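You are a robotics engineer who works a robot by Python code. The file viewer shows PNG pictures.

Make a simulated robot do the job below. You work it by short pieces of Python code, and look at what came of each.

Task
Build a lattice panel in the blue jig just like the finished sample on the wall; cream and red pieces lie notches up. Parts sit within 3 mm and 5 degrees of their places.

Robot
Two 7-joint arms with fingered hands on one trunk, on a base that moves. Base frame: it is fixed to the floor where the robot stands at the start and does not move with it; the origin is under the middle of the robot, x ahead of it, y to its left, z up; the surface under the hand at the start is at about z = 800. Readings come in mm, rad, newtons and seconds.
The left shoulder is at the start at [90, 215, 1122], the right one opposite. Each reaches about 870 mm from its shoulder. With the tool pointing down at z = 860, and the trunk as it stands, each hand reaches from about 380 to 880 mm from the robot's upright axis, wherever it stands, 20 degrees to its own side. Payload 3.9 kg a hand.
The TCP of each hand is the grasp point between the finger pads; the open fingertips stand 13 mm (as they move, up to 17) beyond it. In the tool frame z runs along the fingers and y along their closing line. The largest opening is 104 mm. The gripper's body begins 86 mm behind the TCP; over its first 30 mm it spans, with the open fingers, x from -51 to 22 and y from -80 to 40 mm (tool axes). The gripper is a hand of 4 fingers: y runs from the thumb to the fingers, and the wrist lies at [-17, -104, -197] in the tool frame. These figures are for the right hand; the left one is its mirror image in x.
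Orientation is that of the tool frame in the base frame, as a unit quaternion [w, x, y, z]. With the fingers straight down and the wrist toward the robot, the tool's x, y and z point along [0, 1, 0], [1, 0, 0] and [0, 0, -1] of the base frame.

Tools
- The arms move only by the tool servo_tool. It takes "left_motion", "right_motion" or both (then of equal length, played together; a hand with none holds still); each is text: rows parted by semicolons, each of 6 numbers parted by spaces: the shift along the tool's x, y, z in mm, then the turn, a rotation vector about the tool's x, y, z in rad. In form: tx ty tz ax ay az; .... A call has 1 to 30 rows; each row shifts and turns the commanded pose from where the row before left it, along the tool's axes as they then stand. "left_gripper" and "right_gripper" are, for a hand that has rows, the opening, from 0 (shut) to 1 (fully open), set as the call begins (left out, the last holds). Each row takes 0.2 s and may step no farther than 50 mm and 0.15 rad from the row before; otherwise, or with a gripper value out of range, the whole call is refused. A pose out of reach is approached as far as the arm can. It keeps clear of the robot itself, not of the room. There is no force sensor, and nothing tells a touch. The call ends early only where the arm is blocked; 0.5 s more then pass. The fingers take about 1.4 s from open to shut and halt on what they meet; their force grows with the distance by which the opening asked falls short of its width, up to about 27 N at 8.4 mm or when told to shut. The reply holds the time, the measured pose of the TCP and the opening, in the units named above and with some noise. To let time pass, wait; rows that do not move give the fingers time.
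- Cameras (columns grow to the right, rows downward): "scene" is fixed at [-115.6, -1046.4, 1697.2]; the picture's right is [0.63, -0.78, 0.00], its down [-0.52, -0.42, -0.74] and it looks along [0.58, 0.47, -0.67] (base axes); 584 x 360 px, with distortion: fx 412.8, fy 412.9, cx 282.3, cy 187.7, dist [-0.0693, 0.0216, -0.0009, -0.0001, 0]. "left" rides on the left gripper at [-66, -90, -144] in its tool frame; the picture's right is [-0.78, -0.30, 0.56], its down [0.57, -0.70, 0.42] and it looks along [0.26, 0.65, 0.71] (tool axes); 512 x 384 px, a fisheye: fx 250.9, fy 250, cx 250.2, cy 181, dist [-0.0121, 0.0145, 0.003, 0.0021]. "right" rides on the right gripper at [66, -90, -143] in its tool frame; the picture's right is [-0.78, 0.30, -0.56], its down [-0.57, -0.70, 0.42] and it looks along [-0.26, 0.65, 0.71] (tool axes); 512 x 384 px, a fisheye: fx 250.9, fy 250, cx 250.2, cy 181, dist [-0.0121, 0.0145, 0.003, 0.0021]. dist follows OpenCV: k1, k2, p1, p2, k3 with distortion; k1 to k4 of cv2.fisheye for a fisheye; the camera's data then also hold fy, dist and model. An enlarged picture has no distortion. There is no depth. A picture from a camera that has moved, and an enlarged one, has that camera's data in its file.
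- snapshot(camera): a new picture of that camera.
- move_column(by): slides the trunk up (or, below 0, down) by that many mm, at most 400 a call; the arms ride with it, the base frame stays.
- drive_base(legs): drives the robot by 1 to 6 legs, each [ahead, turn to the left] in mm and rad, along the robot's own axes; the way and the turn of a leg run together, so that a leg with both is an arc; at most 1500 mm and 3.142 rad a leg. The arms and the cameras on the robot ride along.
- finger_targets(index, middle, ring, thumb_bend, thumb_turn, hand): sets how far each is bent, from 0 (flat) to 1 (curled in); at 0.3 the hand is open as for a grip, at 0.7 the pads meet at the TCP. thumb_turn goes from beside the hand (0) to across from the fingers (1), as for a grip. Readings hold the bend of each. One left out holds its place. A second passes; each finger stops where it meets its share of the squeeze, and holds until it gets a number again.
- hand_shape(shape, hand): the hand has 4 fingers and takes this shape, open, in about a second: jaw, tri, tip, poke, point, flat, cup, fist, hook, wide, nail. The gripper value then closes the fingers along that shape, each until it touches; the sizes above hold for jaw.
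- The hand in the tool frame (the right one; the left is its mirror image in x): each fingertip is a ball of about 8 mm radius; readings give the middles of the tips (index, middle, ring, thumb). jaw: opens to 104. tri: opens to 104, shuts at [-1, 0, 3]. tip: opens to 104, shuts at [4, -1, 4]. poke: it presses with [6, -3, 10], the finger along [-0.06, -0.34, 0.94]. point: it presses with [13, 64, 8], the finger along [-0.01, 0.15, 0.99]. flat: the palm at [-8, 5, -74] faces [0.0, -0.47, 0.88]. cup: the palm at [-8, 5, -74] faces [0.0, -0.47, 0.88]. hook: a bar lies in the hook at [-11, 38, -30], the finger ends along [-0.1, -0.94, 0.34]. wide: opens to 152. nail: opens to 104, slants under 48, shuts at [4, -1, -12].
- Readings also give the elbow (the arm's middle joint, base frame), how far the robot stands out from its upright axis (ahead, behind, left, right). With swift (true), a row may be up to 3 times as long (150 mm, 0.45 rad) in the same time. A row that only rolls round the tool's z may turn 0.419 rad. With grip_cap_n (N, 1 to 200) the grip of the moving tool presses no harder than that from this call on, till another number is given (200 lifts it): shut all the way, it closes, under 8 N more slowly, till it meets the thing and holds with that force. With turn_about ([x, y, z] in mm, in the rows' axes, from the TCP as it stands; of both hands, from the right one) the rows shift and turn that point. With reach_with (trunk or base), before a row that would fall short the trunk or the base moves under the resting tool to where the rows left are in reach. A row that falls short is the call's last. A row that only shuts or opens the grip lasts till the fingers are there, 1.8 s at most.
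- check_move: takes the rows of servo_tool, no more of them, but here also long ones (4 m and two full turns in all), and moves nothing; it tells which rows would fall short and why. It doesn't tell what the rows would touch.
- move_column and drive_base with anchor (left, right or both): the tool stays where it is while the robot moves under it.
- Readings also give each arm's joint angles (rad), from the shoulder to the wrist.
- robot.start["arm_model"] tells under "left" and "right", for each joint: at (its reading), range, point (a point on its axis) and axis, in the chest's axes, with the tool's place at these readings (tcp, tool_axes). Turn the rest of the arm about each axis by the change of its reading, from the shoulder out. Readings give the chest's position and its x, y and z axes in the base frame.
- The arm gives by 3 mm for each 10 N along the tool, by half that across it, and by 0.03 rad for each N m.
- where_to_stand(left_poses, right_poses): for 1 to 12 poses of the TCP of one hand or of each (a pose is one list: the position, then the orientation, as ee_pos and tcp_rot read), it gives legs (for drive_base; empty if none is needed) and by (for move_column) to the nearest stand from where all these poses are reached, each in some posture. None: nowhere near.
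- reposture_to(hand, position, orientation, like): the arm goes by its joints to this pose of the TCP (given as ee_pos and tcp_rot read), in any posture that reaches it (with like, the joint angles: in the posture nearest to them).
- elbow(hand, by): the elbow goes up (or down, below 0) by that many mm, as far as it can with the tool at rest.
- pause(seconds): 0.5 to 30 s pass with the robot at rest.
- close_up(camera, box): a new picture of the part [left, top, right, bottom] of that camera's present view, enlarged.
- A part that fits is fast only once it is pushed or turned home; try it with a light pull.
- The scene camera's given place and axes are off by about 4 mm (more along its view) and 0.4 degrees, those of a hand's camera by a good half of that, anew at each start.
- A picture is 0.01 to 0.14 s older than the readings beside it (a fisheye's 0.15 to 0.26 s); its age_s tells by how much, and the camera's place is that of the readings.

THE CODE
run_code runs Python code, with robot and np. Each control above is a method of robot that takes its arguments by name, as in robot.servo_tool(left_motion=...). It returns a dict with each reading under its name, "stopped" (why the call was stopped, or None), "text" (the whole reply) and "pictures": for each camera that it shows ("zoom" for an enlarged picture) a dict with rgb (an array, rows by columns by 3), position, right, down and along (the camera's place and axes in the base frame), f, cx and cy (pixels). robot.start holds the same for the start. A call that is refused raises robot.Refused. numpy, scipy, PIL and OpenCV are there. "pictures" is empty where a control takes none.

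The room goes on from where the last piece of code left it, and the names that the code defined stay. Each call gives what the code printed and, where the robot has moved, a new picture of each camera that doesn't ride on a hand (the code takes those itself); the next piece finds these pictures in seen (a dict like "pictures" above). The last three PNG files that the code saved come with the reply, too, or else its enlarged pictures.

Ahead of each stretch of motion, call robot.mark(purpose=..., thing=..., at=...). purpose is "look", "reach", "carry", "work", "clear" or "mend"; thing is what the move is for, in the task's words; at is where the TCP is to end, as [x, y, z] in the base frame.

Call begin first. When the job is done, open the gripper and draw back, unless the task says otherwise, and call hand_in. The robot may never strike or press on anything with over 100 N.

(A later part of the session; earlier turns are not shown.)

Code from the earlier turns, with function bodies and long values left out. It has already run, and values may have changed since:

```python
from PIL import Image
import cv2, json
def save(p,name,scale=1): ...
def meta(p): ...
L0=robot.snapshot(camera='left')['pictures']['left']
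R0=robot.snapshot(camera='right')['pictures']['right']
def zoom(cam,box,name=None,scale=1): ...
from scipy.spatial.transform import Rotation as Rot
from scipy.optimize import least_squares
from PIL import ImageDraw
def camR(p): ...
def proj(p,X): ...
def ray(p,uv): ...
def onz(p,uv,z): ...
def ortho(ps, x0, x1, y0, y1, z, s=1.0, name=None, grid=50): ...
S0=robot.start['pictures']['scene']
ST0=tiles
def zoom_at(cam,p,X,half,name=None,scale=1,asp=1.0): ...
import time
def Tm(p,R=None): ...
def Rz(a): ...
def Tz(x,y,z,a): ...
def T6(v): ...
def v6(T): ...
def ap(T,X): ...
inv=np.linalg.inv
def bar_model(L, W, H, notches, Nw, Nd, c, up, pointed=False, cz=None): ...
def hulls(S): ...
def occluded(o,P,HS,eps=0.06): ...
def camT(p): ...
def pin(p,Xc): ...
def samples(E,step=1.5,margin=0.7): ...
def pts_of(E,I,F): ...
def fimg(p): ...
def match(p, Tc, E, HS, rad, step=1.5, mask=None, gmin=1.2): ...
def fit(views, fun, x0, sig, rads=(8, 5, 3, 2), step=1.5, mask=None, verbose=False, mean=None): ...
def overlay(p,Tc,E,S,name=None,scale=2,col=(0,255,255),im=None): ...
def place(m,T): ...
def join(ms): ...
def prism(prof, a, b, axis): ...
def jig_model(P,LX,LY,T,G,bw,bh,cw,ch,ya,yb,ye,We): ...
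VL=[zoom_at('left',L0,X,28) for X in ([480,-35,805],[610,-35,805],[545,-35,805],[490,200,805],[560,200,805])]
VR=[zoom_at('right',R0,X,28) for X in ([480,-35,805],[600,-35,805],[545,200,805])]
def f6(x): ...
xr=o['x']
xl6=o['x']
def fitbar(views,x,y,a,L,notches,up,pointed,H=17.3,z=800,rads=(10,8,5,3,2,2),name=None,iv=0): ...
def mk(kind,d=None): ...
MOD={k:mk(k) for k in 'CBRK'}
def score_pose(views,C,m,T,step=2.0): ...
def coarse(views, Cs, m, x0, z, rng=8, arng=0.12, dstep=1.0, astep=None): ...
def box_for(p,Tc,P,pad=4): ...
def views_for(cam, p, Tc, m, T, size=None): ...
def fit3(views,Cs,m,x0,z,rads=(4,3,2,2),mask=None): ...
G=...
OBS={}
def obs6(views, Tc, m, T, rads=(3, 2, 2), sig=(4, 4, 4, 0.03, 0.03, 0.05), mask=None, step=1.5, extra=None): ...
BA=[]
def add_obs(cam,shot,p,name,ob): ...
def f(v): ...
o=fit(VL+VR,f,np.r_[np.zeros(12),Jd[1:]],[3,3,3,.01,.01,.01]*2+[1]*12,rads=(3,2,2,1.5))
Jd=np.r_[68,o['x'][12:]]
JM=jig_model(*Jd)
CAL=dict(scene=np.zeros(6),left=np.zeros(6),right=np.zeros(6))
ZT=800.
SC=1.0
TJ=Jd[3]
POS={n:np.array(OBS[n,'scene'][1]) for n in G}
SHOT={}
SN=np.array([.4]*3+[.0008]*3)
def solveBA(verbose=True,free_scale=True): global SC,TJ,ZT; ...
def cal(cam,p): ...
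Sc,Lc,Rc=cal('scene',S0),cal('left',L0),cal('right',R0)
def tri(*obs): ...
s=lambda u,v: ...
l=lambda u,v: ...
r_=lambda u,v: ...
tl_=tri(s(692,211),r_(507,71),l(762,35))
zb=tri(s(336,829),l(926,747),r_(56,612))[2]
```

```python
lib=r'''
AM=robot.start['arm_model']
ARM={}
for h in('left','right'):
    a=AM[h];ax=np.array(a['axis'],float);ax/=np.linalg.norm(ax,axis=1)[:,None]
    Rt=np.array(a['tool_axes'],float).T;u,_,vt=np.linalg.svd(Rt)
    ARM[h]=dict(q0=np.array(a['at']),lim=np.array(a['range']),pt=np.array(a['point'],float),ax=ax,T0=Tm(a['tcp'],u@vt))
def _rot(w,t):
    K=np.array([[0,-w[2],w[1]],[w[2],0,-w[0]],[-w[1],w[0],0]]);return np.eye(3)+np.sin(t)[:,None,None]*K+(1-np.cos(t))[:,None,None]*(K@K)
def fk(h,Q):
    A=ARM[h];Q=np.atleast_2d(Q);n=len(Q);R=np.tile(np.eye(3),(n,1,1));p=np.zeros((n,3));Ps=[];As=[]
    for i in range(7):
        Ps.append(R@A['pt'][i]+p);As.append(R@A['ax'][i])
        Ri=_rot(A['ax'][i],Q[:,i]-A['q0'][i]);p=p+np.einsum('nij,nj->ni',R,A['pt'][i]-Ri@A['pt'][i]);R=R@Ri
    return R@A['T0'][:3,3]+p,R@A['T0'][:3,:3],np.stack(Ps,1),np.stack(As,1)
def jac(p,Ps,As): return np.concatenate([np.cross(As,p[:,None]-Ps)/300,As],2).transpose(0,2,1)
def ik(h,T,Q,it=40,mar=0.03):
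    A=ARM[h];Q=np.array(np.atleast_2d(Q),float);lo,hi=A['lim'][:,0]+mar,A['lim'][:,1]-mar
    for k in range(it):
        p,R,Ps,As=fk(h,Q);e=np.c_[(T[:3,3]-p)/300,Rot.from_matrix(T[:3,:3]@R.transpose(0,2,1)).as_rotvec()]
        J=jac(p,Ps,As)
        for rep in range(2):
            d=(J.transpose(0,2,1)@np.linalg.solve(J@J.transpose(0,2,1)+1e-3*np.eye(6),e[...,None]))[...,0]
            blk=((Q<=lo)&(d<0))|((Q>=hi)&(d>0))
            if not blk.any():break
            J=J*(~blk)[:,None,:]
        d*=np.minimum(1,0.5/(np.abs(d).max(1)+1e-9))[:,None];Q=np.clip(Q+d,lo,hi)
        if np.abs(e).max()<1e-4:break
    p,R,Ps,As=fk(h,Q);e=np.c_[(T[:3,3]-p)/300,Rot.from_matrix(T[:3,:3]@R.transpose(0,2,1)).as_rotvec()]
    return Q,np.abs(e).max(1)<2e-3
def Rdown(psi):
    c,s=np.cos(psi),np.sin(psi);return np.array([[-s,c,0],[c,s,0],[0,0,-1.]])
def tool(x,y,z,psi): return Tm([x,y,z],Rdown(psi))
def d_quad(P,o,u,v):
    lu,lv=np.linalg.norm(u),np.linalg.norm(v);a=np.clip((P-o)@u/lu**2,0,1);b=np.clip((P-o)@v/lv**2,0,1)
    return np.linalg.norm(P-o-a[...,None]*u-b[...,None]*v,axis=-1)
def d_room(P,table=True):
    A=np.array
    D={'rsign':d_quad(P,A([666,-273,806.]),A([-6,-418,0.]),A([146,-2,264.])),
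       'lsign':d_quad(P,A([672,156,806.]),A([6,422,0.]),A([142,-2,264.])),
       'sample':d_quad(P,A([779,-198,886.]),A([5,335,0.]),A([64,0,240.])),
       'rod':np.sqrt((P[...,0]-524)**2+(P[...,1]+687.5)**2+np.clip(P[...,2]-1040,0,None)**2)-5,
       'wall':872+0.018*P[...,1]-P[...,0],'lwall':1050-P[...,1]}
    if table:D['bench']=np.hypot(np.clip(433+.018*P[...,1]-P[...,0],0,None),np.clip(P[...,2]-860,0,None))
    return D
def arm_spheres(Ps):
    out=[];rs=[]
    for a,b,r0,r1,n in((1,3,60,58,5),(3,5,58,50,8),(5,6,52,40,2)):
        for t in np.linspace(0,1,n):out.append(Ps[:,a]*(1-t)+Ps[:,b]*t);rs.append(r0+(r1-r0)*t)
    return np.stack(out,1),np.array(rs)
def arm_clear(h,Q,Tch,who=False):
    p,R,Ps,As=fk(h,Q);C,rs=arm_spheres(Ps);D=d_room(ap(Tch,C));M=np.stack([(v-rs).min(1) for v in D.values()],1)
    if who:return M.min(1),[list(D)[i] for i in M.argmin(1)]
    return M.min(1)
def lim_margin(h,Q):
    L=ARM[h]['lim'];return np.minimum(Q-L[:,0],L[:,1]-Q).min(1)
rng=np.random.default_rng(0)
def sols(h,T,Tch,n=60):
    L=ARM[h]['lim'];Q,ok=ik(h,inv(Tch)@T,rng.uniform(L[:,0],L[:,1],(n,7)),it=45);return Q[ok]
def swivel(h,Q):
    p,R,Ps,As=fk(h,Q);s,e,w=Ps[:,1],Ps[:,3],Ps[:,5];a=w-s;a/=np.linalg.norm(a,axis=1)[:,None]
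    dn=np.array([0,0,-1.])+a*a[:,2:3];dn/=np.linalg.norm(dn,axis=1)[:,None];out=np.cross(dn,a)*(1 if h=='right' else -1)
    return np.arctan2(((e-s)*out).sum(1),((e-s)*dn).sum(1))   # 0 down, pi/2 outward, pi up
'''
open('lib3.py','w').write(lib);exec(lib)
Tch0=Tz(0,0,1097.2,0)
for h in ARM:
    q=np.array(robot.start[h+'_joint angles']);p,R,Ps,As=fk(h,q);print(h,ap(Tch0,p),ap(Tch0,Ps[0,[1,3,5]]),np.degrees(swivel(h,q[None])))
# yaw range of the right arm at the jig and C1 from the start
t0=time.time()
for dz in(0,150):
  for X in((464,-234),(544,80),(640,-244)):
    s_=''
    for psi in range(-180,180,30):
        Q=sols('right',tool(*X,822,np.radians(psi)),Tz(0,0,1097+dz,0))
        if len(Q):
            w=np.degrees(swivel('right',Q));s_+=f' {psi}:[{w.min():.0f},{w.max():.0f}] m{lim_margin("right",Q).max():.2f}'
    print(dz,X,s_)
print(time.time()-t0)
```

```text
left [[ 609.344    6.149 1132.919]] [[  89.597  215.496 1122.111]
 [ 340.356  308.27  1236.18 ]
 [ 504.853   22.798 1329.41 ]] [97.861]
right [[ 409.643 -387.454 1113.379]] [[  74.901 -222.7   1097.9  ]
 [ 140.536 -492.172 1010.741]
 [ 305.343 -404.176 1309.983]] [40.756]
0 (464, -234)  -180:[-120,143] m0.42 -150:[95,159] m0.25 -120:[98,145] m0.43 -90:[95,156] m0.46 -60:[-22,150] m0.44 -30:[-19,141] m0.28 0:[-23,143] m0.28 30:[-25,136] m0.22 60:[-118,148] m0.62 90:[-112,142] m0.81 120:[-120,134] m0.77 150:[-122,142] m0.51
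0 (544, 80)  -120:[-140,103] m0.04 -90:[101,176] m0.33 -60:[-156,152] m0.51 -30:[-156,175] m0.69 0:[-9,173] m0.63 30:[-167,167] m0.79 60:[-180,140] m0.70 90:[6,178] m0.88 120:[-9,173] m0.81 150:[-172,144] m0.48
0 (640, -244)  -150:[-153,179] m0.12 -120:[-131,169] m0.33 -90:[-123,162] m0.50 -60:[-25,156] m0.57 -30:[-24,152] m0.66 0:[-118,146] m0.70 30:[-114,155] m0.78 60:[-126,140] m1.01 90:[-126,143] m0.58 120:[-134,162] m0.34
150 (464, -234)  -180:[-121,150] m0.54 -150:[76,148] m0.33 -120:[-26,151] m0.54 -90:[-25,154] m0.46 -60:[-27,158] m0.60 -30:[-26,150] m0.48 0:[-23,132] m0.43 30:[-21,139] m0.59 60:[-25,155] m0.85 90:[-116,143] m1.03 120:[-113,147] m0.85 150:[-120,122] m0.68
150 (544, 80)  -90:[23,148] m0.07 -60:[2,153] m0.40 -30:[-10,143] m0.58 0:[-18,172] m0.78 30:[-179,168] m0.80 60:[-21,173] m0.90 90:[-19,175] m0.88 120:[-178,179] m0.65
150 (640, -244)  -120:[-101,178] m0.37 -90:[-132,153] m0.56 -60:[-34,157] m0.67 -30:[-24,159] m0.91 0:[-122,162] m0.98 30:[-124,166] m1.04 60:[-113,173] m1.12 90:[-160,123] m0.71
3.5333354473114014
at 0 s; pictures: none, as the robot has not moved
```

```python
lib=r'''
def ikb(h,Ts,Q,it=40,mar=0.03):
    A=ARM[h];Q=np.array(Q,float);lo,hi=A['lim'][:,0]+mar,A['lim'][:,1]-mar
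    for k in range(it+1):
        p,R,Ps,As=fk(h,Q);e=np.c_[(Ts[:,:3,3]-p)/300,Rot.from_matrix(Ts[:,:3,:3]@R.transpose(0,2,1)).as_rotvec()]
        if k==it:break
        J=jac(p,Ps,As)
        for rep in range(2):
            d=(J.transpose(0,2,1)@np.linalg.solve(J@J.transpose(0,2,1)+1e-3*np.eye(6),e[...,None]))[...,0]
            J=J*(~(((Q<=lo)&(d<0))|((Q>=hi)&(d>0))))[:,None,:]
        d*=np.minimum(1,0.5/(np.abs(d).max(1)+1e-9))[:,None];Q=np.clip(Q+d,lo,hi)
    return Q,np.abs(e).max(1)<2e-3
HSP=np.array([[8,14,-8,11],[-10,14,-8,11],[8,24,-30,13],[-12,26,-30,13],[-35,30,-30,15],[8,28,-58,16],[-15,28,-58,16],[-36,26,-60,16],[0,-16,-8,12],[0,-32,-30,14],[0,-50,-58,20],
 [2,15,-92,24],[-30,15,-92,24],[2,-22,-100,26],[-30,-22,-100,26],[0,-58,-105,26],[-28,-58,-108,26],[-17,-62,-140,42],[66,-90,-143,26],[35,-90,-150,22]],float)
def hand_clear(h,T):
    C=HSP[:,:3]*([1,1,1] if h=='right' else [-1,1,1]);D=d_room(ap(T,C),False);M={k:(v-HSP[:,3]).min() for k,v in D.items()};k=min(M,key=M.get);return round(M[k]),k
'''
open('lib4.py','w').write(lib);exec(lib)
def grasp_T(n,u,flip,zt=821):
    x,y,a=POS[n];psi=a+np.pi/2+(np.pi if flip else 0);psi=(psi+np.pi)%(2*np.pi)-np.pi
    return tool(x+u*np.cos(a),y+u*np.sin(a),zt,psi),np.degrees(psi)
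UO={'C1':0,'C2':-68,'C3':-15,'B1':34,'B2':-34,'B3':-34,'B4':-34}
for n in G:
    h='left' if n in('B4','R2','R3','K5','K6') else 'right'
    u=UO.get(n,-15)
    print(n,[(round(grasp_T(n,u,f)[1]),hand_clear(h,grasp_T(n,u,f)[0])) for f in(0,1)])
TASK={}
for n in['C1','C2','C3','B1','B2','B3','R1','R4','R5','R6','K1','K2','K3','K4']:
    u=UO.get(n,15 if n=='K4' else -15);TASK[n]=[grasp_T(n,u,f)[0] for f in(0,1) if hand_clear('right',grasp_T(n,u,f)[0])[0]>5]
TASK['pC']=[tool(612,78,833,p) for p in(0,np.pi)]
TASK['pB']=[tool(512,113,833,p) for p in(np.pi/2,-np.pi/2)]
TASK['pD1']=[tool(578,78,833,p) for p in(np.pi/4,-3*np.pi/4)]
TASK['pD2']=[tool(578,78,833,p) for p in(-np.pi/4,3*np.pi/4)]
QS=np.array([[.25,1.16,.67,2.0,1.4,-1.5,.5],[1,1.2,-.8,1.3,-1,1,-1.5],[1.2,1.0,-.8,1.2,1,-1,1.0],[.8,.6,-.2,1.2,0,-1,0],[1.5,1.3,-1,1,2,-1,2]])
def eval_stand(h,TASK,bx,by,th,dz,n=24,detail=False):
    Tch=Tz(bx,by,1097+dz,th);L=ARM[h]['lim'];keys=[(k,i) for k in TASK for i in range(len(TASK[k]))]
    Ts=np.repeat(np.array([inv(Tch)@TASK[k][i] for k,i in keys]),n,0);Q0=rng.uniform(L[:,0],L[:,1],(len(Ts),7));Q0[:,0]=rng.uniform(0,2,len(Ts));Q0[:,1]=rng.uniform(0,1.5,len(Ts));Q0[:,2]=rng.uniform(-1.2,1.2,len(Ts));Q0[:,3]=1.3
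    Q,ok=ikb(h,Ts,Q0,25);w=np.degrees(swivel(h,Q));cl=arm_clear(h,Q,Tch);Q2=Q.copy();Q2[:,3]=1.2
    sc=np.minimum.reduce([cl/40,lim_margin(h,Q2)/.35,(Q[:,3]-.3)/.5,np.ones(len(Q))*2]);sc=np.where(ok&(w>10)&(w<125),sc,-1).reshape(-1,n).max(1)
    R={}
    for (k,i),v in zip(keys,sc):R.setdefault(k,[]).append(round(v,1))
    return R
t0=time.time();RES=[]
for by in(-300,-380,-460):
  for th in(-10,15,40):
    for dz in(0,120):
        R=eval_stand('right',TASK,140,by,np.radians(th),dz);m={k:max(v) for k,v in R.items()}
        print(by,th,dz,{k:float(v) for k,v in m.items() if v<0.9})
print(time.time()-t0)
```

```text
C1 [(178, (150, 'rsign')), (-2, (164, 'rsign'))]
C2 [(89, (27, 'rsign')), (-91, (22, 'rsign'))]
C3 [(89, (77, 'rsign')), (-91, (11, 'rsign'))]
B1 [(179, (109, 'rsign')), (-1, (127, 'rsign'))]
B2 [(92, (5, 'rsign')), (-88, (-4, 'rsign'))]
B3 [(94, (209, 'rod')), (-86, (142, 'rod'))]
B4 [(180, (158, 'lsign')), (0, (174, 'lsign'))]
R1 [(69, (-8, 'sample')), (-111, (-15, 'sample'))]
R2 [(67, (155, 'lsign')), (-113, (147, 'lsign'))]
R3 [(175, (-14, 'lsign')), (-5, (20, 'lsign'))]
R4 [(86, (52, 'rsign')), (-94, (-14, 'rsign'))]
R5 [(86, (69, 'wall')), (-94, (28, 'wall'))]
R6 [(95, (86, 'rod')), (-85, (19, 'rod'))]
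K1 [(82, (-16, 'rod')), (-98, (36, 'rod'))]
K2 [(82, (47, 'rod')), (-98, (-18, 'rod'))]
K3 [(112, (152, 'rod')), (-68, (74, 'rod'))]
K4 [(-167, (-93, 'wall')), (13, (-16, 'wall'))]
K5 [(179, (60, 'wall')), (-1, (131, 'wall'))]
K6 [(86, (12, 'lsign')), (-94, (84, 'lsign'))]
-300 -10 0 {'C3': -0.1, 'R4': -1.0, 'R5': 0.8, 'K1': 0.2, 'pC': -1.0, 'pB': -1.0, 'pD1': -1.0, 'pD2': -1.0}
-300 -10 120 {'C3': 0.1, 'R4': -1.0, 'R5': -1.0, 'pC': -1.0, 'pB': -1.0, 'pD1': -1.0, 'pD2': -1.0}
-300 15 0 {'C2': 0.7, 'C3': 0.8, 'R4': 0.4, 'R6': 0.8, 'K2': 0.5, 'pC': 0.7, 'pD2': 0.6}
-300 15 120 {'C3': 0.4, 'R4': -1.0, 'pC': 0.3, 'pD2': -1.0}
-300 40 0 {'C3': 0.1, 'B3': 0.6, 'R4': -0.5, 'R5': 0.3, 'R6': 0.1, 'K1': -1.0, 'K2': 0.2}
-300 40 120 {'C3': 0.1, 'R4': -1.0, 'R5': 0.8, 'R6': 0.6, 'K1': 0.3, 'K2': 0.6}
-380 -10 0 {'B1': 0.8, 'R4': 0.8, 'K1': 0.1, 'pC': -1.0, 'pB': -1.0, 'pD1': -1.0, 'pD2': -1.0}
-380 -10 120 {'C3': 0.5, 'B1': 0.8, 'R4': -1.0, 'pC': -1.0, 'pB': -1.0, 'pD1': -1.0, 'pD2': -1.0}
-380 15 0 {'C2': 0.2, 'B3': 0.8, 'R6': 0.8, 'K1': 0.4, 'K2': 0.4, 'K3': 0.6, 'pC': -1.0, 'pB': 0.3, 'pD1': 0.6, 'pD2': -1.0}
-380 15 120 {'R4': 0.8, 'K1': 0.3, 'pC': -1.0, 'pB': -1.0, 'pD1': -1.0, 'pD2': -1.0}
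-380 40 0 {'R6': 0.2, 'K1': -1.0, 'K2': 0.3}
-380 40 120 {'R6': 0.6, 'K1': -1.0, 'K2': 0.7, 'K3': 0.7}
-460 -10 0 {'C1': 0.7, 'C2': 0.8, 'B1': 0.2, 'R5': 0.8, 'K1': 0.6, 'pC': -1.0, 'pB': -1.0, 'pD1': -1.0, 'pD2': -1.0}
-460 -10 120 {'C1': 0.4, 'C2': 0.8, 'B1': -1.0, 'R4': 0.8, 'K1': 0.4, 'pC': -1.0, 'pB': -1.0, 'pD1': -1.0, 'pD2': -1.0}
-460 15 0 {'C2': 0.1, 'B3': 0.6, 'K1': -0.5, 'K3': 0.7, 'pC': -1.0, 'pB': -1.0, 'pD1': -1.0, 'pD2': -1.0}
-460 15 120 {'K1': 0.4, 'pC': -1.0, 'pB': -1.0, 'pD1': -1.0, 'pD2': -1.0}
-460 40 0 {'C2': 0.6, 'B3': 0.8, 'R5': 0.8, 'R6': 0.2, 'K1': -1.0, 'K2': 0.3, 'K3': 0.3, 'pC': -1.0, 'pD2': -1.0}
-460 40 120 {'B3': 0.6, 'R6': 0.5, 'K2': 0.7, 'K3': 0.4, 'pC': -1.0, 'pB': 0.6, 'pD2': -1.0}
2.932985544204712
at 0 s; pictures: none, as the robot has not moved
```

```python
lib=r'''
from scipy.spatial.transform import Slerp
ST=dict(robot.start);LOG=[]
def upd(r):
    ST.update({k:v for k,v in r.items() if k!='pictures'});LOG.append({k:v for k,v in r.items() if k not in('pictures','text')})
    if r.get('stopped'):print('STOPPED:',r['stopped'])
    return r
def ee(h):
    q=ST[h+'_tcp_rot'];return Tm(ST[h+'_ee_pos'],Rot.from_quat([q[1],q[2],q[3],q[0]]).as_matrix())
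def chest():
    return Tm(ST['chest position'],Rot.from_matrix(np.array(ST['chest axes']).T).as_matrix())
def psi_of(T): return np.arctan2(T[1,1],T[0,1])
def show(T):
    ps=psi_of(T);e=Rot.from_matrix(Rdown(ps).T@T[:3,:3]).as_rotvec()
    return f'[{T[0,3]:.2f},{T[1,3]:.2f},{T[2,3]:.2f}] psi {np.degrees(ps):.2f} tilt {np.degrees(e[0]):.2f},{np.degrees(e[1]):.2f}'
def lerpT(A,B,t):
    return Tm(A[:3,3]*(1-t)+B[:3,3]*t,A[:3,:3]@Rot.from_rotvec(Rot.from_matrix(A[:3,:3].T@B[:3,:3]).as_rotvec()*t).as_matrix())
def dense(W,blend=40):
    # polyline through poses W with rounded corners; blend: one number or one per inner corner
    n=len(W);bl=[blend]*(n-2) if np.isscalar(blend) else list(blend);out=[W[0]];cur=W[0]
    def seg(A,B):
        k=max(2,int(max(np.linalg.norm(B[:3,3]-A[:3,3])/3,np.linalg.norm(v6(inv(A)@B)[3:])/.01)));return [lerpT(A,B,t) for t in np.linspace(0,1,k)[1:]]
    for i in range(1,n-1):
        l0=np.linalg.norm(W[i][:3,3]-W[i-1][:3,3])+1e-6;l1=np.linalg.norm(W[i+1][:3,3]-W[i][:3,3])+1e-6;b=bl[i-1]
        A=lerpT(W[i],W[i-1],min(b/l0,.5 if i>1 else .6));B=lerpT(W[i],W[i+1],min(b/l1,.5 if i<n-2 else .6))
        out+=seg(cur,A)+[lerpT(lerpT(A,W[i],t),lerpT(W[i],B,t),t) for t in np.linspace(0,1,25)[1:]];cur=B
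    return out+seg(cur,W[-1])
def timed(D,v=46,w=.135,v0=12,v1=10,acc=16,n=None):
    d=np.array([v6(inv(a)@b) for a,b in zip(D,D[1:])]);s=np.r_[0,np.cumsum(np.maximum(np.linalg.norm(d[:,:3],axis=1),np.linalg.norm(d[:,3:],axis=1)*v/w)+1e-9)];L=s[-1]
    g=np.linspace(0,L,400);sp=np.minimum(v,np.minimum(np.sqrt(v0**2/4+2*acc*g),np.sqrt(v1**2/4+2*acc*.6*(L-g))));t=np.r_[0,np.cumsum(np.diff(g)/(.5*(sp[1:]+sp[:-1])))]
    N=max(1,int(np.ceil(t[-1]))) if n is None else n;si=np.interp(np.linspace(0,t[-1],N+1),t,g);out=[]
    for x in si:
        k=min(np.searchsorted(s,x,'right')-1,len(D)-2);out.append(lerpT(D[k],D[k+1],min(1,(x-s[k])/(s[k+1]-s[k]))))
    return out
def rows_of(P): return '; '.join(' '.join([f'{x:.3f}' for x in d[:3]]+[f'{x:.5f}' for x in d[3:]]) for d in[v6(inv(a)@b) for a,b in zip(P,P[1:])])
def sim(h,P,q=None,Tch=None,sub=3):
    q=np.array(ST[h+'_joint angles']) if q is None else q;Tch=chest() if Tch is None else Tch;Q=[];OK=[]
    for a,b in zip(P,P[1:]):
        for t in np.arange(1,sub+1)/sub:
            q_,ok=ik(h,inv(Tch)@lerpT(a,b,t),q,it=8);q=q_[0]
        Q.append(q);OK.append(ok[0])
    return np.array(Q),np.array(OK)
def report(h,P,q=None,Tch=None):
    Tch=chest() if Tch is None else Tch;Q,OK=sim(h,P,q,Tch);c,w=arm_clear(h,Q,Tch,True);k=c.argmin();hc=min(hand_clear(h,T) for T in P[1:])
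    print(h,'rows',len(P)-1,'ik',OK.all(),'arm clear',round(c[k]),w[k],'hand',hc,'lim',round(lim_margin(h,Q).min(),2),'q',Q[-1],'swivel',np.degrees(swivel(h,Q[-1:])).round())
    return Q
def status(h):
    q=np.array(ST[h+'_joint angles']);print(h,show(ee(h)),'gap',ST[h+'_finger_gap'],'q',q,'sw',np.degrees(swivel(h,q[None])).round(),'chest',ST['chest position'],'t',ST['clock'])
'''
open('lib5.py','w').write(lib);exec(lib)
Tg,_=grasp_T('C1',0,1);print(show(Tg))
robot.mark(purpose='reach',thing='cream rail',at=[float(v) for v in Tg[:3,3]])
r=upd(robot.hand_shape(shape='tri',hand='right'));print(r['text'])
Ph=timed(dense([ee('right'),Tm([0,0,62])@Tg]))
Pl=timed(dense([ee('left'),tool(320,440,1130,0)]))
n=max(len(Ph),len(Pl))-1
Ph=timed(dense([ee('right'),Tm([0,0,62])@Tg]),n=n);Pl=timed(dense([ee('left'),tool(320,440,1130,0)]),n=n)
report('right',Ph);report('left',Pl)
print(robot.check_move(right_motion=rows_of(Ph),left_motion=rows_of(Pl))['text'])
p=robot.snapshot(camera='right')['pictures']['right'];print(meta(p));save(p,'a.png',2)
```

```text
[464.12,-234.34,821.00] psi -1.62 tilt 0.00,0.00
clock: 0.9
left_ee_pos: [609.0, 5.3, 1133.0]
left_tcp_rot: [0.001, 0.708, 0.707, 0.0]
left_finger_gap: 103.8
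left_shape: jaw
left_bend: [0.3, 0.3, 0.3, 0.3, 0.98]
left_fingertips: [[-12.5, 59.4, 2.5], [11.1, 61.1, 3.7], [35.6, 60.0, -0.5], [-0.6, -59.9, 1.6]]
left_joint angles: [1.84, 0.829, -1.161, 1.326, -1.772, 1.517, -2.244]
left_elbow: [339.5, 306.3, 1235.9]
right_ee_pos: [410.6, -387.9, 1113.4]
right_tcp_rot: [0.0, 0.707, 0.707, -0.001]
right_finger_gap: 103.9
right_shape: tri
right_bend: [0.3, 0.3, 0.93, 0.3, 0.98]
right_fingertips: [[12.6, 59.5, 2.6], [-11.8, 59.9, 3.8], [-30.3, -7.0, -50.9], [-0.5, -60.0, 1.1]]
right_joint angles: [0.25, 1.162, 0.672, 2.323, 1.405, -2.009, 0.56]
right_elbow: [138.2, -492.8, 1011.8]
trunk travel left (down, up): [-550.0, 390.0]
robot x, y, heading: [2.9, 2.2, 0.001]
stands out: [687.0, 235.0, 378.0, 570.0]
chest position: [-0.1, 0.5, 1097.2]
chest axes: [[1.0, 0.0, -0.0001], [0.0, 1.0, 0.0001], [0.0001, -0.0001, 1.0]]
right rows 15 ik False arm clear 139 bench hand (188, 'rsign') lim 0.03 q [-1.122  2.062  0.849  2.47   0.808 -0.87   1.492] swivel [113.]
left rows 15 ik False arm clear 302 wall hand (202, 'sample') lim 0.03 q [ 2.937  2.536 -2.052  2.043 -1.714  1.977 -2.972] swivel [48.]
left hand would fall short: row 14, 15 (row 14: joint 7 at its end (1 is at the shoulder); short by 16.0 mm and 0.0 rad; another posture of the arm reaches the last pose; with reach_with the robot looks for a place from which the rows are in reach)
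right hand would fall short: row 8 (row 8: joint 1, 4 at its end (1 is at the shoulder); short by 10.0 mm and 0.0 rad; another posture of the arm reaches the last pose; with reach_with the robot looks for a place from which the rows are in reach)
left fingertips at the last pose, as now bent (base frame): [[379.0, 428.0, 1127.0], [380.0, 451.0, 1126.0], [380.0, 475.0, 1130.0], [260.0, 439.0, 1130.0]]
right fingertips at the last pose, as now bent (base frame): [[523.0, -223.0, 881.0], [523.0, -247.0, 880.0], [456.0, -264.0, 935.0], [404.0, -232.0, 883.0]]
{'position': [319.2, -320.0, 1257.1], 'right': [0.2961, -0.7761, 0.5567], 'down': [-0.7017, -0.5723, -0.4245], 'along': [0.648, -0.265, -0.7141], 'f': 250.9, 'cx': 250.2, 'cy': 181.0, 'fy': 250.0, 'dist': [-0.0121, 0.0145, 0.003, 0.0021], 'model': 'fisheye', 'age_s': 0.226, 'rgb': (384, 512, 3)}
at 1 s; pictures: scene, a.png
```

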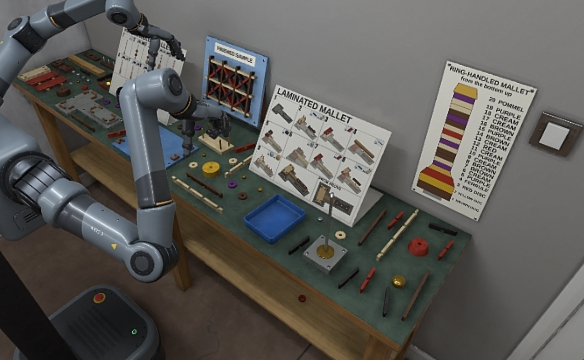

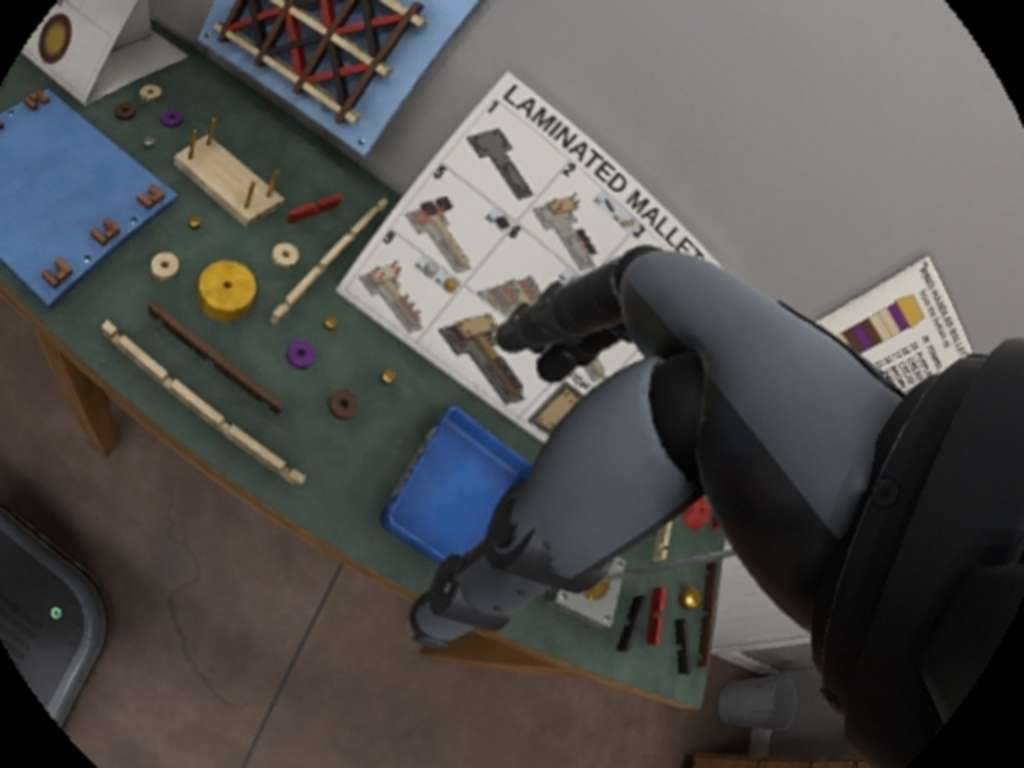

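```python
def grasp_T(n,u,flip,lean=0,zt=821):
    # lean: the hand's top leans toward the part's -u end
    x,y,a=POS[n];psi=a+np.pi/2+(np.pi if flip else 0);psi=(psi+np.pi)%(2*np.pi)-np.pi
    T=tool(x+u*np.cos(a),y+u*np.sin(a),zt,psi)
    T[:3,:3]=Rot.from_rotvec(np.radians(lean)*np.array([np.sin(a),-np.cos(a),0])).as_matrix()@T[:3,:3]
    return T,np.degrees(psi)
def eval_stand(h,TASK,bx,by,th,dz,n=30):
    Tch=Tz(bx,by,1097+dz,th);L=ARM[h]['lim'];keys=[(k,i) for k in TASK for i in range(len(TASK[k]))]
    Ts=np.repeat(np.array([inv(Tch)@TASK[k][i] for k,i in keys]),n,0);Q0=rng.uniform(L[:,0],L[:,1],(len(Ts),7));Q0[:,0]=rng.uniform(0,2,len(Ts));Q0[:,1]=rng.uniform(0,1.5,len(Ts));Q0[:,2]=rng.uniform(-1.2,1.2,len(Ts));Q0[:,3]=1.3
    Q,ok=ikb(h,Ts,Q0,25);w=np.degrees(swivel(h,Q));cl=arm_clear(h,Q,Tch);Q2=Q.copy();Q2[:,3]=1.2
    sc=np.minimum.reduce([cl/40,lim_margin(h,Q2)/.3,(Q[:,3]-.5)/.4,(2.513-Q[:,3])/.2,np.ones(len(Q))*2]);sc=np.where(ok&(w>5)&(w<135),sc,-1).reshape(-1,n).max(1)
    R={}
    for (k,i),v in zip(keys,sc):R.setdefault(k,[]).append(round(float(v),1))
    return R
OPT={'C1':[(0,0,0),(0,1,0)],'C2':[(-68,0,0),(-68,1,0)],'C3':[(-15,0,0),(-60,0,0),(-60,1,0)],'B1':[(34,0,0),(34,1,0)],'B2':[(-44,0,8),(-44,1,8)],'B3':[(-30,0,0),(-30,1,0)],
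'R1':[(-14,0,20),(-14,1,20)],'R4':[(-14,0,0),(-14,0,20),(-14,1,20)],'R5':[(-14,0,0),(-14,0,20),(-14,1,0),(-14,1,20)],'R6':[(-14,0,0),(-14,1,0),(-14,1,20)],'K1':[(-15,1,0),(-15,0,12)],'K2':[(-15,0,0),(-15,1,12)],'K3':[(-15,0,0),(-15,1,0)],'K4':[(15,1,0)]}
TASK={n:[grasp_T(n,*o)[0] for o in OPT[n]] for n in OPT}
for n in TASK:print(n,[(round(np.degrees(psi_of(T))),hand_clear('right',T)) for T in TASK[n]])
TASK['pC']=[tool(544,78,833,p) for p in(0,np.pi)]
TASK['pB']=[tool(512,113,833,p) for p in(np.pi/2,-np.pi/2)]
TASK['pD1']=[tool(578,78,833,p) for p in(np.pi/4,-3*np.pi/4)]
TASK['pD2']=[tool(570,70,833,p) for p in(-np.pi/4,3*np.pi/4)]
t0=time.time();RES=[]
for bx in(60,110,160):
 for by in(-260,-300,-340,-380,-420):
  for th in(0,12,24,36,48):
    for dz in(0,80,160):
        R=eval_stand('right',TASK,bx,by,np.radians(th),dz,n=16);m={k:max(v) for k,v in R.items()}
        RES.append((sum(min(v,1)-1 for v in m.values()),bx,by,th,dz,R))
RES.sort(key=lambda r:-r[0])
for r in RES[:14]:print(round(r[0],1),r[1:5],{k:max(v) for k,v in r[5].items() if max(v)<1})
print(RES[0][5],time.time()-t0)
```

```text
C1 [(178, (150, 'rsign')), (-2, (164, 'rsign'))]
C2 [(89, (27, 'rsign')), (-91, (22, 'rsign'))]
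C3 [(89, (77, 'rsign')), (89, (76, 'rsign')), (-91, (10, 'rsign'))]
B1 [(179, (109, 'rsign')), (-1, (127, 'rsign'))]
B2 [(92, (5, 'rsign')), (-88, (25, 'rsign'))]
B3 [(94, (209, 'rod')), (-86, (142, 'rod'))]
R1 [(69, (10, 'sample')), (-111, (2, 'sample'))]
R4 [(86, (52, 'rsign')), (86, (46, 'rsign')), (-94, (-18, 'rsign'))]
R5 [(86, (68, 'wall')), (86, (85, 'wall')), (-94, (27, 'wall')), (-94, (80, 'wall'))]
R6 [(95, (86, 'rod')), (-85, (19, 'rod')), (-85, (18, 'rod'))]
K1 [(-98, (36, 'rod')), (82, (12, 'rod'))]
K2 [(82, (47, 'rod')), (-98, (-22, 'rod'))]
K3 [(112, (152, 'rod')), (-68, (74, 'rod'))]
K4 [(13, (-9, 'wall'))]
-0.8 (160, -340, 36, 160) {'R6': 0.8, 'K2': 0.9, 'K4': 0.6, 'pC': 0.9}
-1.5 (160, -300, 24, 80) {'R6': 0.8, 'K1': 0.6, 'K2': 0.9, 'K4': 0.5, 'pC': 0.7}
-1.6 (160, -420, 48, 160) {'B3': 0.9, 'R6': 0.6, 'K2': 0.8, 'K3': 0.4, 'K4': 0.8, 'pD2': 0.9}
-1.6 (110, -340, 36, 80) {'R6': 0.9, 'K1': 0.4, 'K2': 0.7, 'K4': 0.4}
-1.7 (160, -340, 24, 80) {'R6': 0.7, 'K1': 0.5, 'K2': 0.7, 'pC': 0.6, 'pD2': 0.8}
-1.7 (160, -380, 48, 160) {'B3': 0.9, 'R6': 0.6, 'K1': 0.4, 'K2': 0.7, 'K3': 0.7}
-1.8 (160, -340, 36, 80) {'R5': 0.9, 'R6': 0.5, 'K1': 0.2, 'K2': 0.6}
-1.9 (160, -300, 24, 0) {'B3': 0.6, 'R6': 0.6, 'K1': 0.3, 'K2': 0.6}
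-1.9 (160, -380, 36, 80) {'R6': 0.5, 'K1': 0.4, 'K2': 0.5, 'K3': 0.7}
-2.1 (110, -380, 36, 80) {'B3': 0.9, 'R6': 0.7, 'K1': 0.8, 'K2': 0.6, 'K3': 0.9, 'pC': 0.7, 'pD2': 0.3}
-2.1 (160, -300, 12, 0) {'C2': 0.7, 'R1': 0.8, 'R6': 0.8, 'K1': 0.5, 'K2': 0.7, 'pC': 0.5, 'pD2': 0.9}
-2.2 (160, -300, 12, 80) {'K1': 0.8, 'K2': 0.9, 'K4': 0.7, 'pC': 0.3, 'pD2': 0.1}
-2.3 (110, -300, 24, 80) {'C3': 0.9, 'K2': 0.9, 'K4': -1.0, 'pD2': 0.9}
-2.3 (160, -340, 24, 0) {'C2': 0.7, 'B3': 0.7, 'R6': 0.5, 'K1': 0.4, 'K2': 0.4}
{'C1': [1.3, 0.7], 'C2': [1.3, 0.7], 'C3': [0.8, 1.0, 0.3], 'B1': [1.8, 0.9], 'B2': [1.4, 0.1], 'B3': [-1.0, 1.8], 'R1': [1.1, 0.3], 'R4': [0.8, 1.5, 0.1], 'R5': [-1.0, -1.0, 1.3, 0.9], 'R6': [0.8, 0.0, 0.6], 'K1': [1.0, 0.4], 'K2': [0.9, 0.5], 'K3': [0.6, 1.0], 'K4': [0.6], 'pC': [0.9, -1.0], 'pB': [2.0, -1.0], 'pD1': [2.0, -1.0], 'pD2': [-1.0, 1.4]} 26.765609979629517
at 1 s; pictures: none, as the robot has not moved
```

```python
r=upd(robot.move_column(by=160));status('right');status('left')
Tg,_=grasp_T('C1',0,1)
Wr=[ee('right'),tool(520,-340,1060,0),Tm([0,0,62])@Tg];Wl=[ee('left'),tool(540,230,1230,0),tool(460,340,1140,np.radians(-5))]
Dr,Dl=dense(Wr,150),dense(Wl,150);n=max(len(timed(Dr)),len(timed(Dl)))-1
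Ph,Pl=timed(Dr,n=n),timed(Dl,n=n)
report('right',Ph);report('left',Pl)
print(robot.check_move(right_motion=rows_of(Ph),left_motion=rows_of(Pl))['text'])
for h in('right','left'):
    p=robot.snapshot(camera=h)['pictures'][h];print(h,v6(inv(ee(h))@camT(p)),v6(inv(chest()@Tm(*[a[0] for a in fk(h,np.array(ST[h+'_joint angles']))[:2]]))@camT(p)))
```

```text
right [409.30,-387.10,1273.10] psi -0.00 tilt 0.08,-0.08 gap 103.8 q [ 0.248  1.161  0.674  2.325  1.403 -2.007  0.559] sw [41.] chest [1.8, 0.4, 1257.1] t 3.4
left [610.30,5.60,1291.00] psi 0.00 tilt 0.08,0.08 gap 103.8 q [ 1.84   0.829 -1.164  1.326 -1.772  1.513 -2.244] sw [98.] chest [1.8, 0.4, 1257.1] t 3.4
right rows 13 ik True arm clear 139 bench hand (188, 'rsign') lim 0.05 q [-0.139  0.806 -0.47   2.253  0.158 -1.2    0.833] swivel [49.]
left rows 13 ik True arm clear 297 wall hand (221, 'wall') lim 0.1 q [ 1.272  2.168 -1.287  2.142 -1.351  0.807 -2.906] swivel [109.]
every row is in reach
left fingertips at the last pose, as now bent (base frame): [[517.0, 322.0, 1138.0], [520.0, 345.0, 1136.0], [522.0, 369.0, 1140.0], [399.0, 345.0, 1139.0]]
right fingertips at the last pose, as now bent (base frame): [[524.0, -224.0, 881.0], [525.0, -247.0, 880.0], [457.0, -264.0, 938.0], [405.0, -233.0, 883.0]]
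right [  66.398  -89.702 -142.867   -0.626    0.822    2.44 ] [  66.547  -91.424 -143.104   -0.626    0.818    2.44 ]
left [ -69.197  -91.403 -143.569   -0.629   -0.821   -2.44 ] [ -70.089  -92.821 -142.935   -0.63    -0.817   -2.438]
at 3 s; pictures: scene
```

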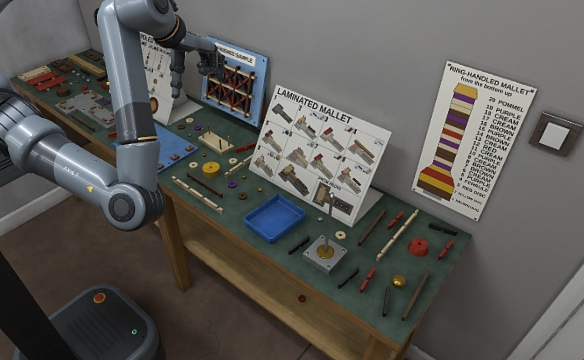

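```python
def Tobj(n): x=POS[n];return Tz(x[0],x[1],ZT+(TJ*SC if n[0]=='J' else 0),x[2])
def snap(cam):
    return robot.snapshot(camera=cam)['pictures'][cam]
def camC(cam,p): return camT(p)@T6(CAL[cam])
def Tsc(Tc,T):
    # pose of the nominal-size model that looks like the true (scaled) one
    Tco=inv(Tc)@T;Tco[:3,3]/=SC;return Tc@Tco
def views_at(cam,p,Tc,X,hs=30):
    out=[];h,w=p['rgb'].shape[:2];asp=1.62 if cam=='scene' else 1
    for x in X:
        c=box_for(p,Tc,np.array([x],float),0)[:2]
        if not(-hs/2<c[0]<w+hs/2 and -hs/2<c[1]<h+hs/2):continue
        l=int(np.clip(c[0]-hs*asp,0,w-2*hs*asp));t=int(np.clip(c[1]-hs,0,h-2*hs));out.append(zoom(cam,[l,t,l+int(2*hs*asp),t+2*hs]))
    return out
def hand_mask(h,Tc,Ttool):
    pass
def observe(cam,p,shot,n,rads=(7,4,3,2,2),add=True,name=None,X=None,hs=30,mask=None,crs=0):
    c=camC(cam,p);T=Tsc(c,Tobj(n));m=MOD[n[0]]
    if n[0]=='J':V=views_at(cam,p,c,ap(T,X if X is not None else[[x,y,0] for x in(-45,45) for y in(-115,115)]),hs)
    else:V=views_for(cam,p,c,m,T,hs)
    if not V:return None
    if crs:
        a=np.arctan2(T[1,0],T[0,0]);x=coarse(V,[c]*len(V),m,[T[0,3],T[1,3],a],T[2,3],rng=crs,arng=0.012,dstep=0.5);T=Tz(x[0],x[1],T[2,3],x[2])
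    ob=obs6(V,c,m,T,rads=rads,sig=(3,3,.5,.003,.003,.02),mask=mask)
    ob=obs6(V,c,m,c@ob['Tco'],rads=(2,),mask=mask)
    Tw=c@Tm(ob['Tco'][:3,3]*SC,ob['Tco'][:3,:3])
    print(cam,n,len(V),'n',ob['n'],'inl %.2f med %.2f'%(ob['inl'],ob['med']),'d',v6(inv(Tobj(n))@Tw)*[1,1,1,57.3,57.3,57.3])
    if name:
        k=np.argmax([np.std(v['rgb']) for v in V]);overlay(V[k],inv(ob['Tco']),m[0],m[1],name)
    if add and ob['inl']>0.75:add_obs(cam,shot,p,n,ob)
    return ob
pr=snap('right');pl=snap('left');ps=snap('scene')
for n in('J','C1','B1','C2','R1'):observe('right',pr,'right1',n,crs=3)
for n in('J','B1','C2','R1'):observe('left',pl,'left1',n,crs=4)
for n in('J',):observe('scene',ps,'S',n,crs=4,name='a.png')
solveBA();print({k:v*[1,1,1,1e3,1e3,1e3] for k,v in SHOT.items()})
```

```text
right J 4 n 3465 inl 0.92 med 0.16 d [ 0.569 -0.611  0.579  0.095  0.096  0.115]
right C1 2 n 881 inl 0.98 med 0.14 d [-0.703 -0.973  0.623  0.172  0.062  0.051]
right B1 1 n 407 inl 0.99 med 0.04 d [-0.427 -1.055  0.285 -0.018 -0.197  0.137]
right C2 2 n 1053 inl 0.95 med 0.18 d [-0.266 -0.718  2.416  0.118  0.279  0.175]
right R1 1 n 244 inl 0.98 med 0.10 d [0.847 0.016 0.707 0.094 0.017 0.112]
left J 4 n 2581 inl 0.94 med 0.20 d [ 0.608 -1.235  0.159  0.122  0.101  0.077]
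left B1 2 n 538 inl 0.97 med 0.13 d [-0.43  -1.014  0.889 -0.109 -0.676  0.063]
left C2 2 n 990 inl 0.93 med 0.23 d [ 0.763 -0.836 -0.06  -0.038  0.202  0.045]
left R1 1 n 228 inl 0.91 med 0.17 d [ 0.894 -0.49   0.252  0.458  0.112  0.02 ]
scene J 4 n 3869 inl 0.93 med 0.28 d [ 0.541  1.097 -0.965  0.102  0.076  0.118]
cost 630.5603056216704 204 ZT,SC,TJ [804.809   0.994  11.181] [1.787 0.002 0.051]
scene [ 2.369 -4.917 -3.505  2.589  1.226 -3.644] [2.122 1.555 2.269 0.208 1.339 1.203]
left [ 1.323  3.017  0.226  2.561 -1.591  0.437] [1.42  1.42  1.404 1.157 0.973 1.363]
right [ 1.126 -1.255  0.975 -3.265 -2.617  2.108] [1.349 1.359 1.345 1.124 0.941 1.364]
{'left0': array([ 0.878, -0.806,  0.067, -0.476, -0.904,  0.204]), 'right0': array([ 0.734, -0.044,  0.332,  0.47 , -0.441, -0.147]), 'left1': array([-0.825,  0.927, -0.055,  0.658,  0.791, -0.173]), 'right1': array([-0.69 , -0.007, -0.292, -0.702,  0.255,  0.297])}
at 3 s; pictures: a.png
```

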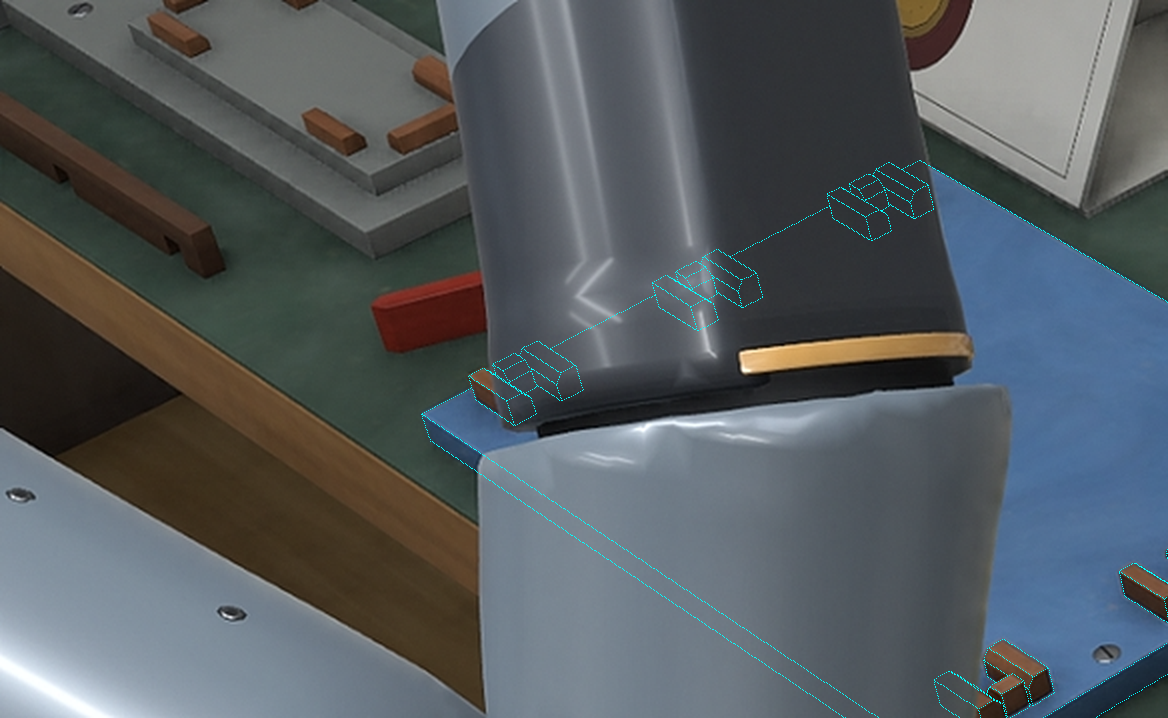

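```python
robot.mark(purpose='reach',thing='cream rail',at=[float(v) for v in Tg[:3,3]])
Qp=sim('right',Ph)[0];Qlp=sim('left',Pl)[0]
r=upd(robot.servo_tool(right_motion=rows_of(Ph),left_motion=rows_of(Pl),right_gripper=0.24))
status('right');status('left');print(Qp[-1],Qlp[-1]);print(ST['right_fingertips'],ST['right_bend'],ST['right_elbow'])
print('target',show(Ph[-1]))
pr=snap('right');save(pr,'a.png',2)
print(v6(inv(ee('right'))@camT(pr)))
```

```text
right [464.30,-235.00,883.60] psi -1.46 tilt -0.16,0.00 gap 24.0 q [-0.093  0.916 -0.529  2.26   0.188 -1.168  0.934] sw [56.] chest [-0.6, 0.9, 1256.1] t 6.5
left [456.70,339.70,1140.20] psi -4.94 tilt 0.08,-0.08 gap 103.8 q [ 1.213  2.178 -1.237  2.14  -1.323  0.794 -2.922] sw [110.] chest [-0.6, 0.9, 1256.1] t 6.5
[-0.139  0.806 -0.47   2.253  0.158 -1.2    0.833] [ 1.272  2.168 -1.287  2.142 -1.351  0.807 -2.906]
[[8.8, 19.7, 3.6], [-10.7, 20.7, 3.8], [-29.7, -7.0, -54.4], [0.5, -20.5, 3.2]] [0.6, 0.61, 0.95, 0.61, 1.0] [71.5, -445.4, 1069.4]
target [464.12,-234.34,883.00] psi -1.62 tilt 0.00,0.00
[  68.037  -89.555 -143.751   -0.627    0.82     2.44 ]
at 6 s; pictures: scene, a.png
```

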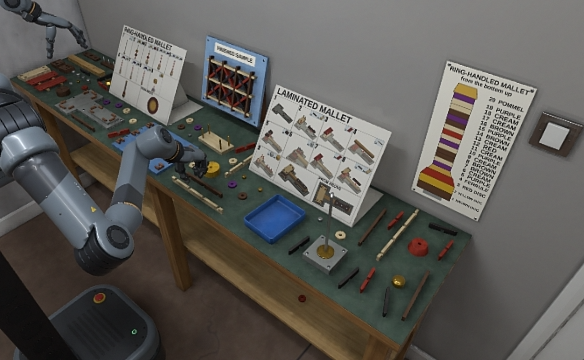

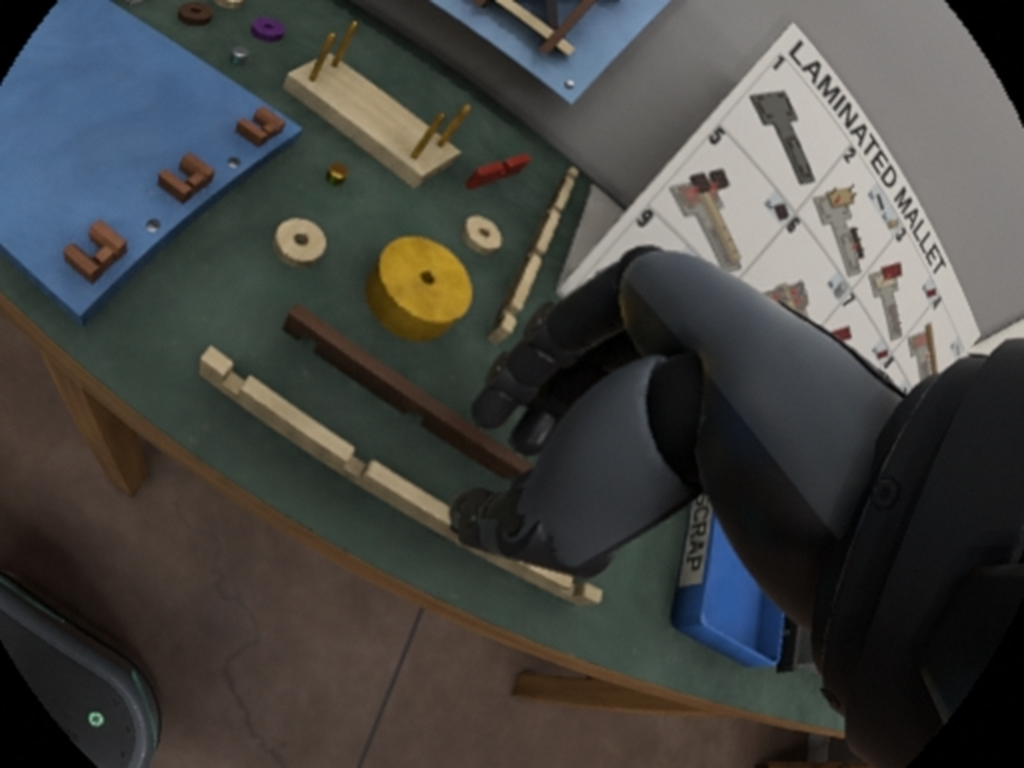

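```python
MS={'left':[v6(inv(Tm(robot.start['left_ee_pos'],Rot.from_quat(np.roll(robot.start['left_tcp_rot'],-1)).as_matrix()))@camT(L0)),np.array([-69.197,-91.403,-143.569,-0.629,-0.821,-2.44])],
    'right':[v6(inv(Tm(robot.start['right_ee_pos'],Rot.from_quat(np.roll(robot.start['right_tcp_rot'],-1)).as_matrix()))@camT(R0)),np.array([66.398,-89.702,-142.867,-0.626,0.822,2.44])]}
_last={}
def snap(cam):
    p=robot.snapshot(camera=cam)['pictures'][cam]
    if cam!='scene' and _last.get(cam)!=ST['clock']:
        _last[cam]=ST['clock'];MS[cam].append(v6(inv(ee(cam))@camT(p)))
    return p
def mount(h): return T6(np.mean(MS[h],0))@T6(CAL[h])   # true camera in the tool frame
pr=snap('right');pl=snap('left')
print(np.array(MS['right']),np.array(MS['left']))
from matplotlib.path import Path as MPath
```

```text
[[  67.697  -91.603 -143.666   -0.627    0.822    2.441]
 [  66.398  -89.702 -142.867   -0.626    0.822    2.44 ]
 [  68.037  -89.555 -143.751   -0.627    0.82     2.44 ]] [[ -66.229  -91.006 -143.4     -0.628   -0.82    -2.441]
 [ -69.197  -91.403 -143.569   -0.629   -0.821   -2.44 ]
 [ -66.39   -89.924 -143.181   -0.624   -0.823   -2.439]]
Traceback (most recent call last):
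  File "code23", line 13, in <module>
    from matplotlib.path import Path as MPath
ModuleNotFoundError: No module named 'matplotlib'
at 6 s; pictures: none, as the robot has not moved
```

```python
FISH={k:pr[k] for k in('f','fy','cx','cy','dist','model')};FISH.update(position=[0,0,0],right=[1,0,0],down=[0,1,0],along=[0,0,1])
def poly_mask(poly,h):
    M=np.zeros((384*4,512*4),np.uint8);q=(np.array(poly,float)+.5)/2-.5
    if h=='left':q[:,0]=2*250.2-q[:,0]
    cv2.fillPoly(M,[np.round(q*4).astype(np.int32)],1);return cv2.dilate(M,np.ones((13,13),np.uint8))
def maskfun(M):
    def f(p,P,uv):
        d=np.c_[(uv[:,0]-p['cx'])/p['f'],(uv[:,1]-p['cy'])/p['f'],np.ones(len(uv))];q=np.round(proj(FISH,d)*4).astype(int)
        return M[q[:,1].clip(0,M.shape[0]-1),q[:,0].clip(0,M.shape[1]-1)]==0
    return f
BODY=[(620,255),(660,243),(750,272),(905,385),(960,355),(1030,335),(1100,335),(1100,800),(850,800),(810,640),(745,570),(700,497),(612,550),(605,578)]
P24=BODY+[(565,574),(495,555),(455,538),(447,512),(460,490),(505,488),(530,462),(508,445),(512,425),(480,430),(468,410),(490,365),(520,340),(545,300)]
MK24={h:maskfun(poly_mask(P24,h)) for h in('left','right')}
for n in('C1','B1','C2','R1'):observe('right',pr,'right2',n,crs=3,mask=MK24['right'],name='a.png' if n=='C1' else None)
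observe('right',pr,'right2','J',crs=3,X=[[-68,-115,0],[0,-115,0],[68,-115,0]])
ps=snap('scene');observe('scene',ps,'S','J',crs=1,name='b.png')
SN=np.array([.8]*3+[.001]*3)
solveBA();print({k:v*[1,1,1,1e3,1e3,1e3] for k,v in SHOT.items()})
def draw_tips(h,z,name,scale=2,im=None):
    if im is None:im=Image.fromarray(z['rgb']).resize((512*scale,512*scale),Image.LANCZOS)
    d=ImageDraw.Draw(im);Mi=inv(mount(h))
    for t in ST[h+'_fingertips']:
        c=ap(Mi,t);a=c/np.linalg.norm(c);e1=np.cross(a,[0,0,1.]);e1/=np.linalg.norm(e1);e2=np.cross(a,e1)
        th=np.linspace(0,2*np.pi,120)[:,None]
        for u,v in (pin(z,c+8*(np.cos(th)*e1+np.sin(th)*e2))+.5)*scale-.5:d.point((round(u),round(v)),fill=(255,255,0))
    im.save(name)
z=zoom('right',[205,170,315,280]);draw_tips('right',z,'c.png')
```

```text
right C1 4 n 546 inl 0.94 med 0.07 d [ 0.192 -0.495 -0.749 -0.305  0.139 -0.078]
right B1 3 n 397 inl 0.97 med 0.13 d [ 0.791 -1.22  -2.486  0.363  0.003 -0.026]
right C2 2 n 757 inl 0.95 med 0.12 d [ 1.537  0.437 -2.324  0.021 -0.112  0.034]
right R1 1 n 231 inl 0.99 med 0.16 d [-0.635  0.518 -1.146  0.053  0.095  0.115]
right J 3 n 1319 inl 0.82 med 0.39 d [ 0.755  0.282 -1.111  0.242  0.145  0.071]
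scene J 4 n 4728 inl 0.89 med 0.26 d [ 0.853  1.636 -1.25   0.109  0.029  0.069]
cost 968.3595463790342 240 ZT,SC,TJ [803.008   0.997  11.164] [1.722 0.002 0.04 ]
scene [ 3.213 -3.694 -5.978  2.809  1.511 -3.718] [2.121 1.552 2.293 0.199 1.289 1.158]
left [ 0.57   2.882  0.963  2.849 -1.349  0.233] [1.444 1.431 1.409 1.182 1.035 1.363]
right [ 1.109 -0.865  0.78  -2.993 -2.045  2.202] [1.382 1.386 1.376 1.095 0.917 1.321]
{'left0': array([ 1.248, -0.676,  0.246, -0.504, -1.241,  0.428]), 'right0': array([ 0.637, -0.015,  0.953,  0.548, -0.676, -0.046]), 'left1': array([-1.155,  1.138, -0.088,  0.82 ,  1.091, -0.402]), 'right1': array([-0.797,  0.089, -0.101, -0.355,  0.34 ,  0.596]), 'right2': array([ 0.335, -0.215, -0.727, -0.525,  0.109, -0.306])}
at 6 s; pictures: a.png, b.png, c.png
```

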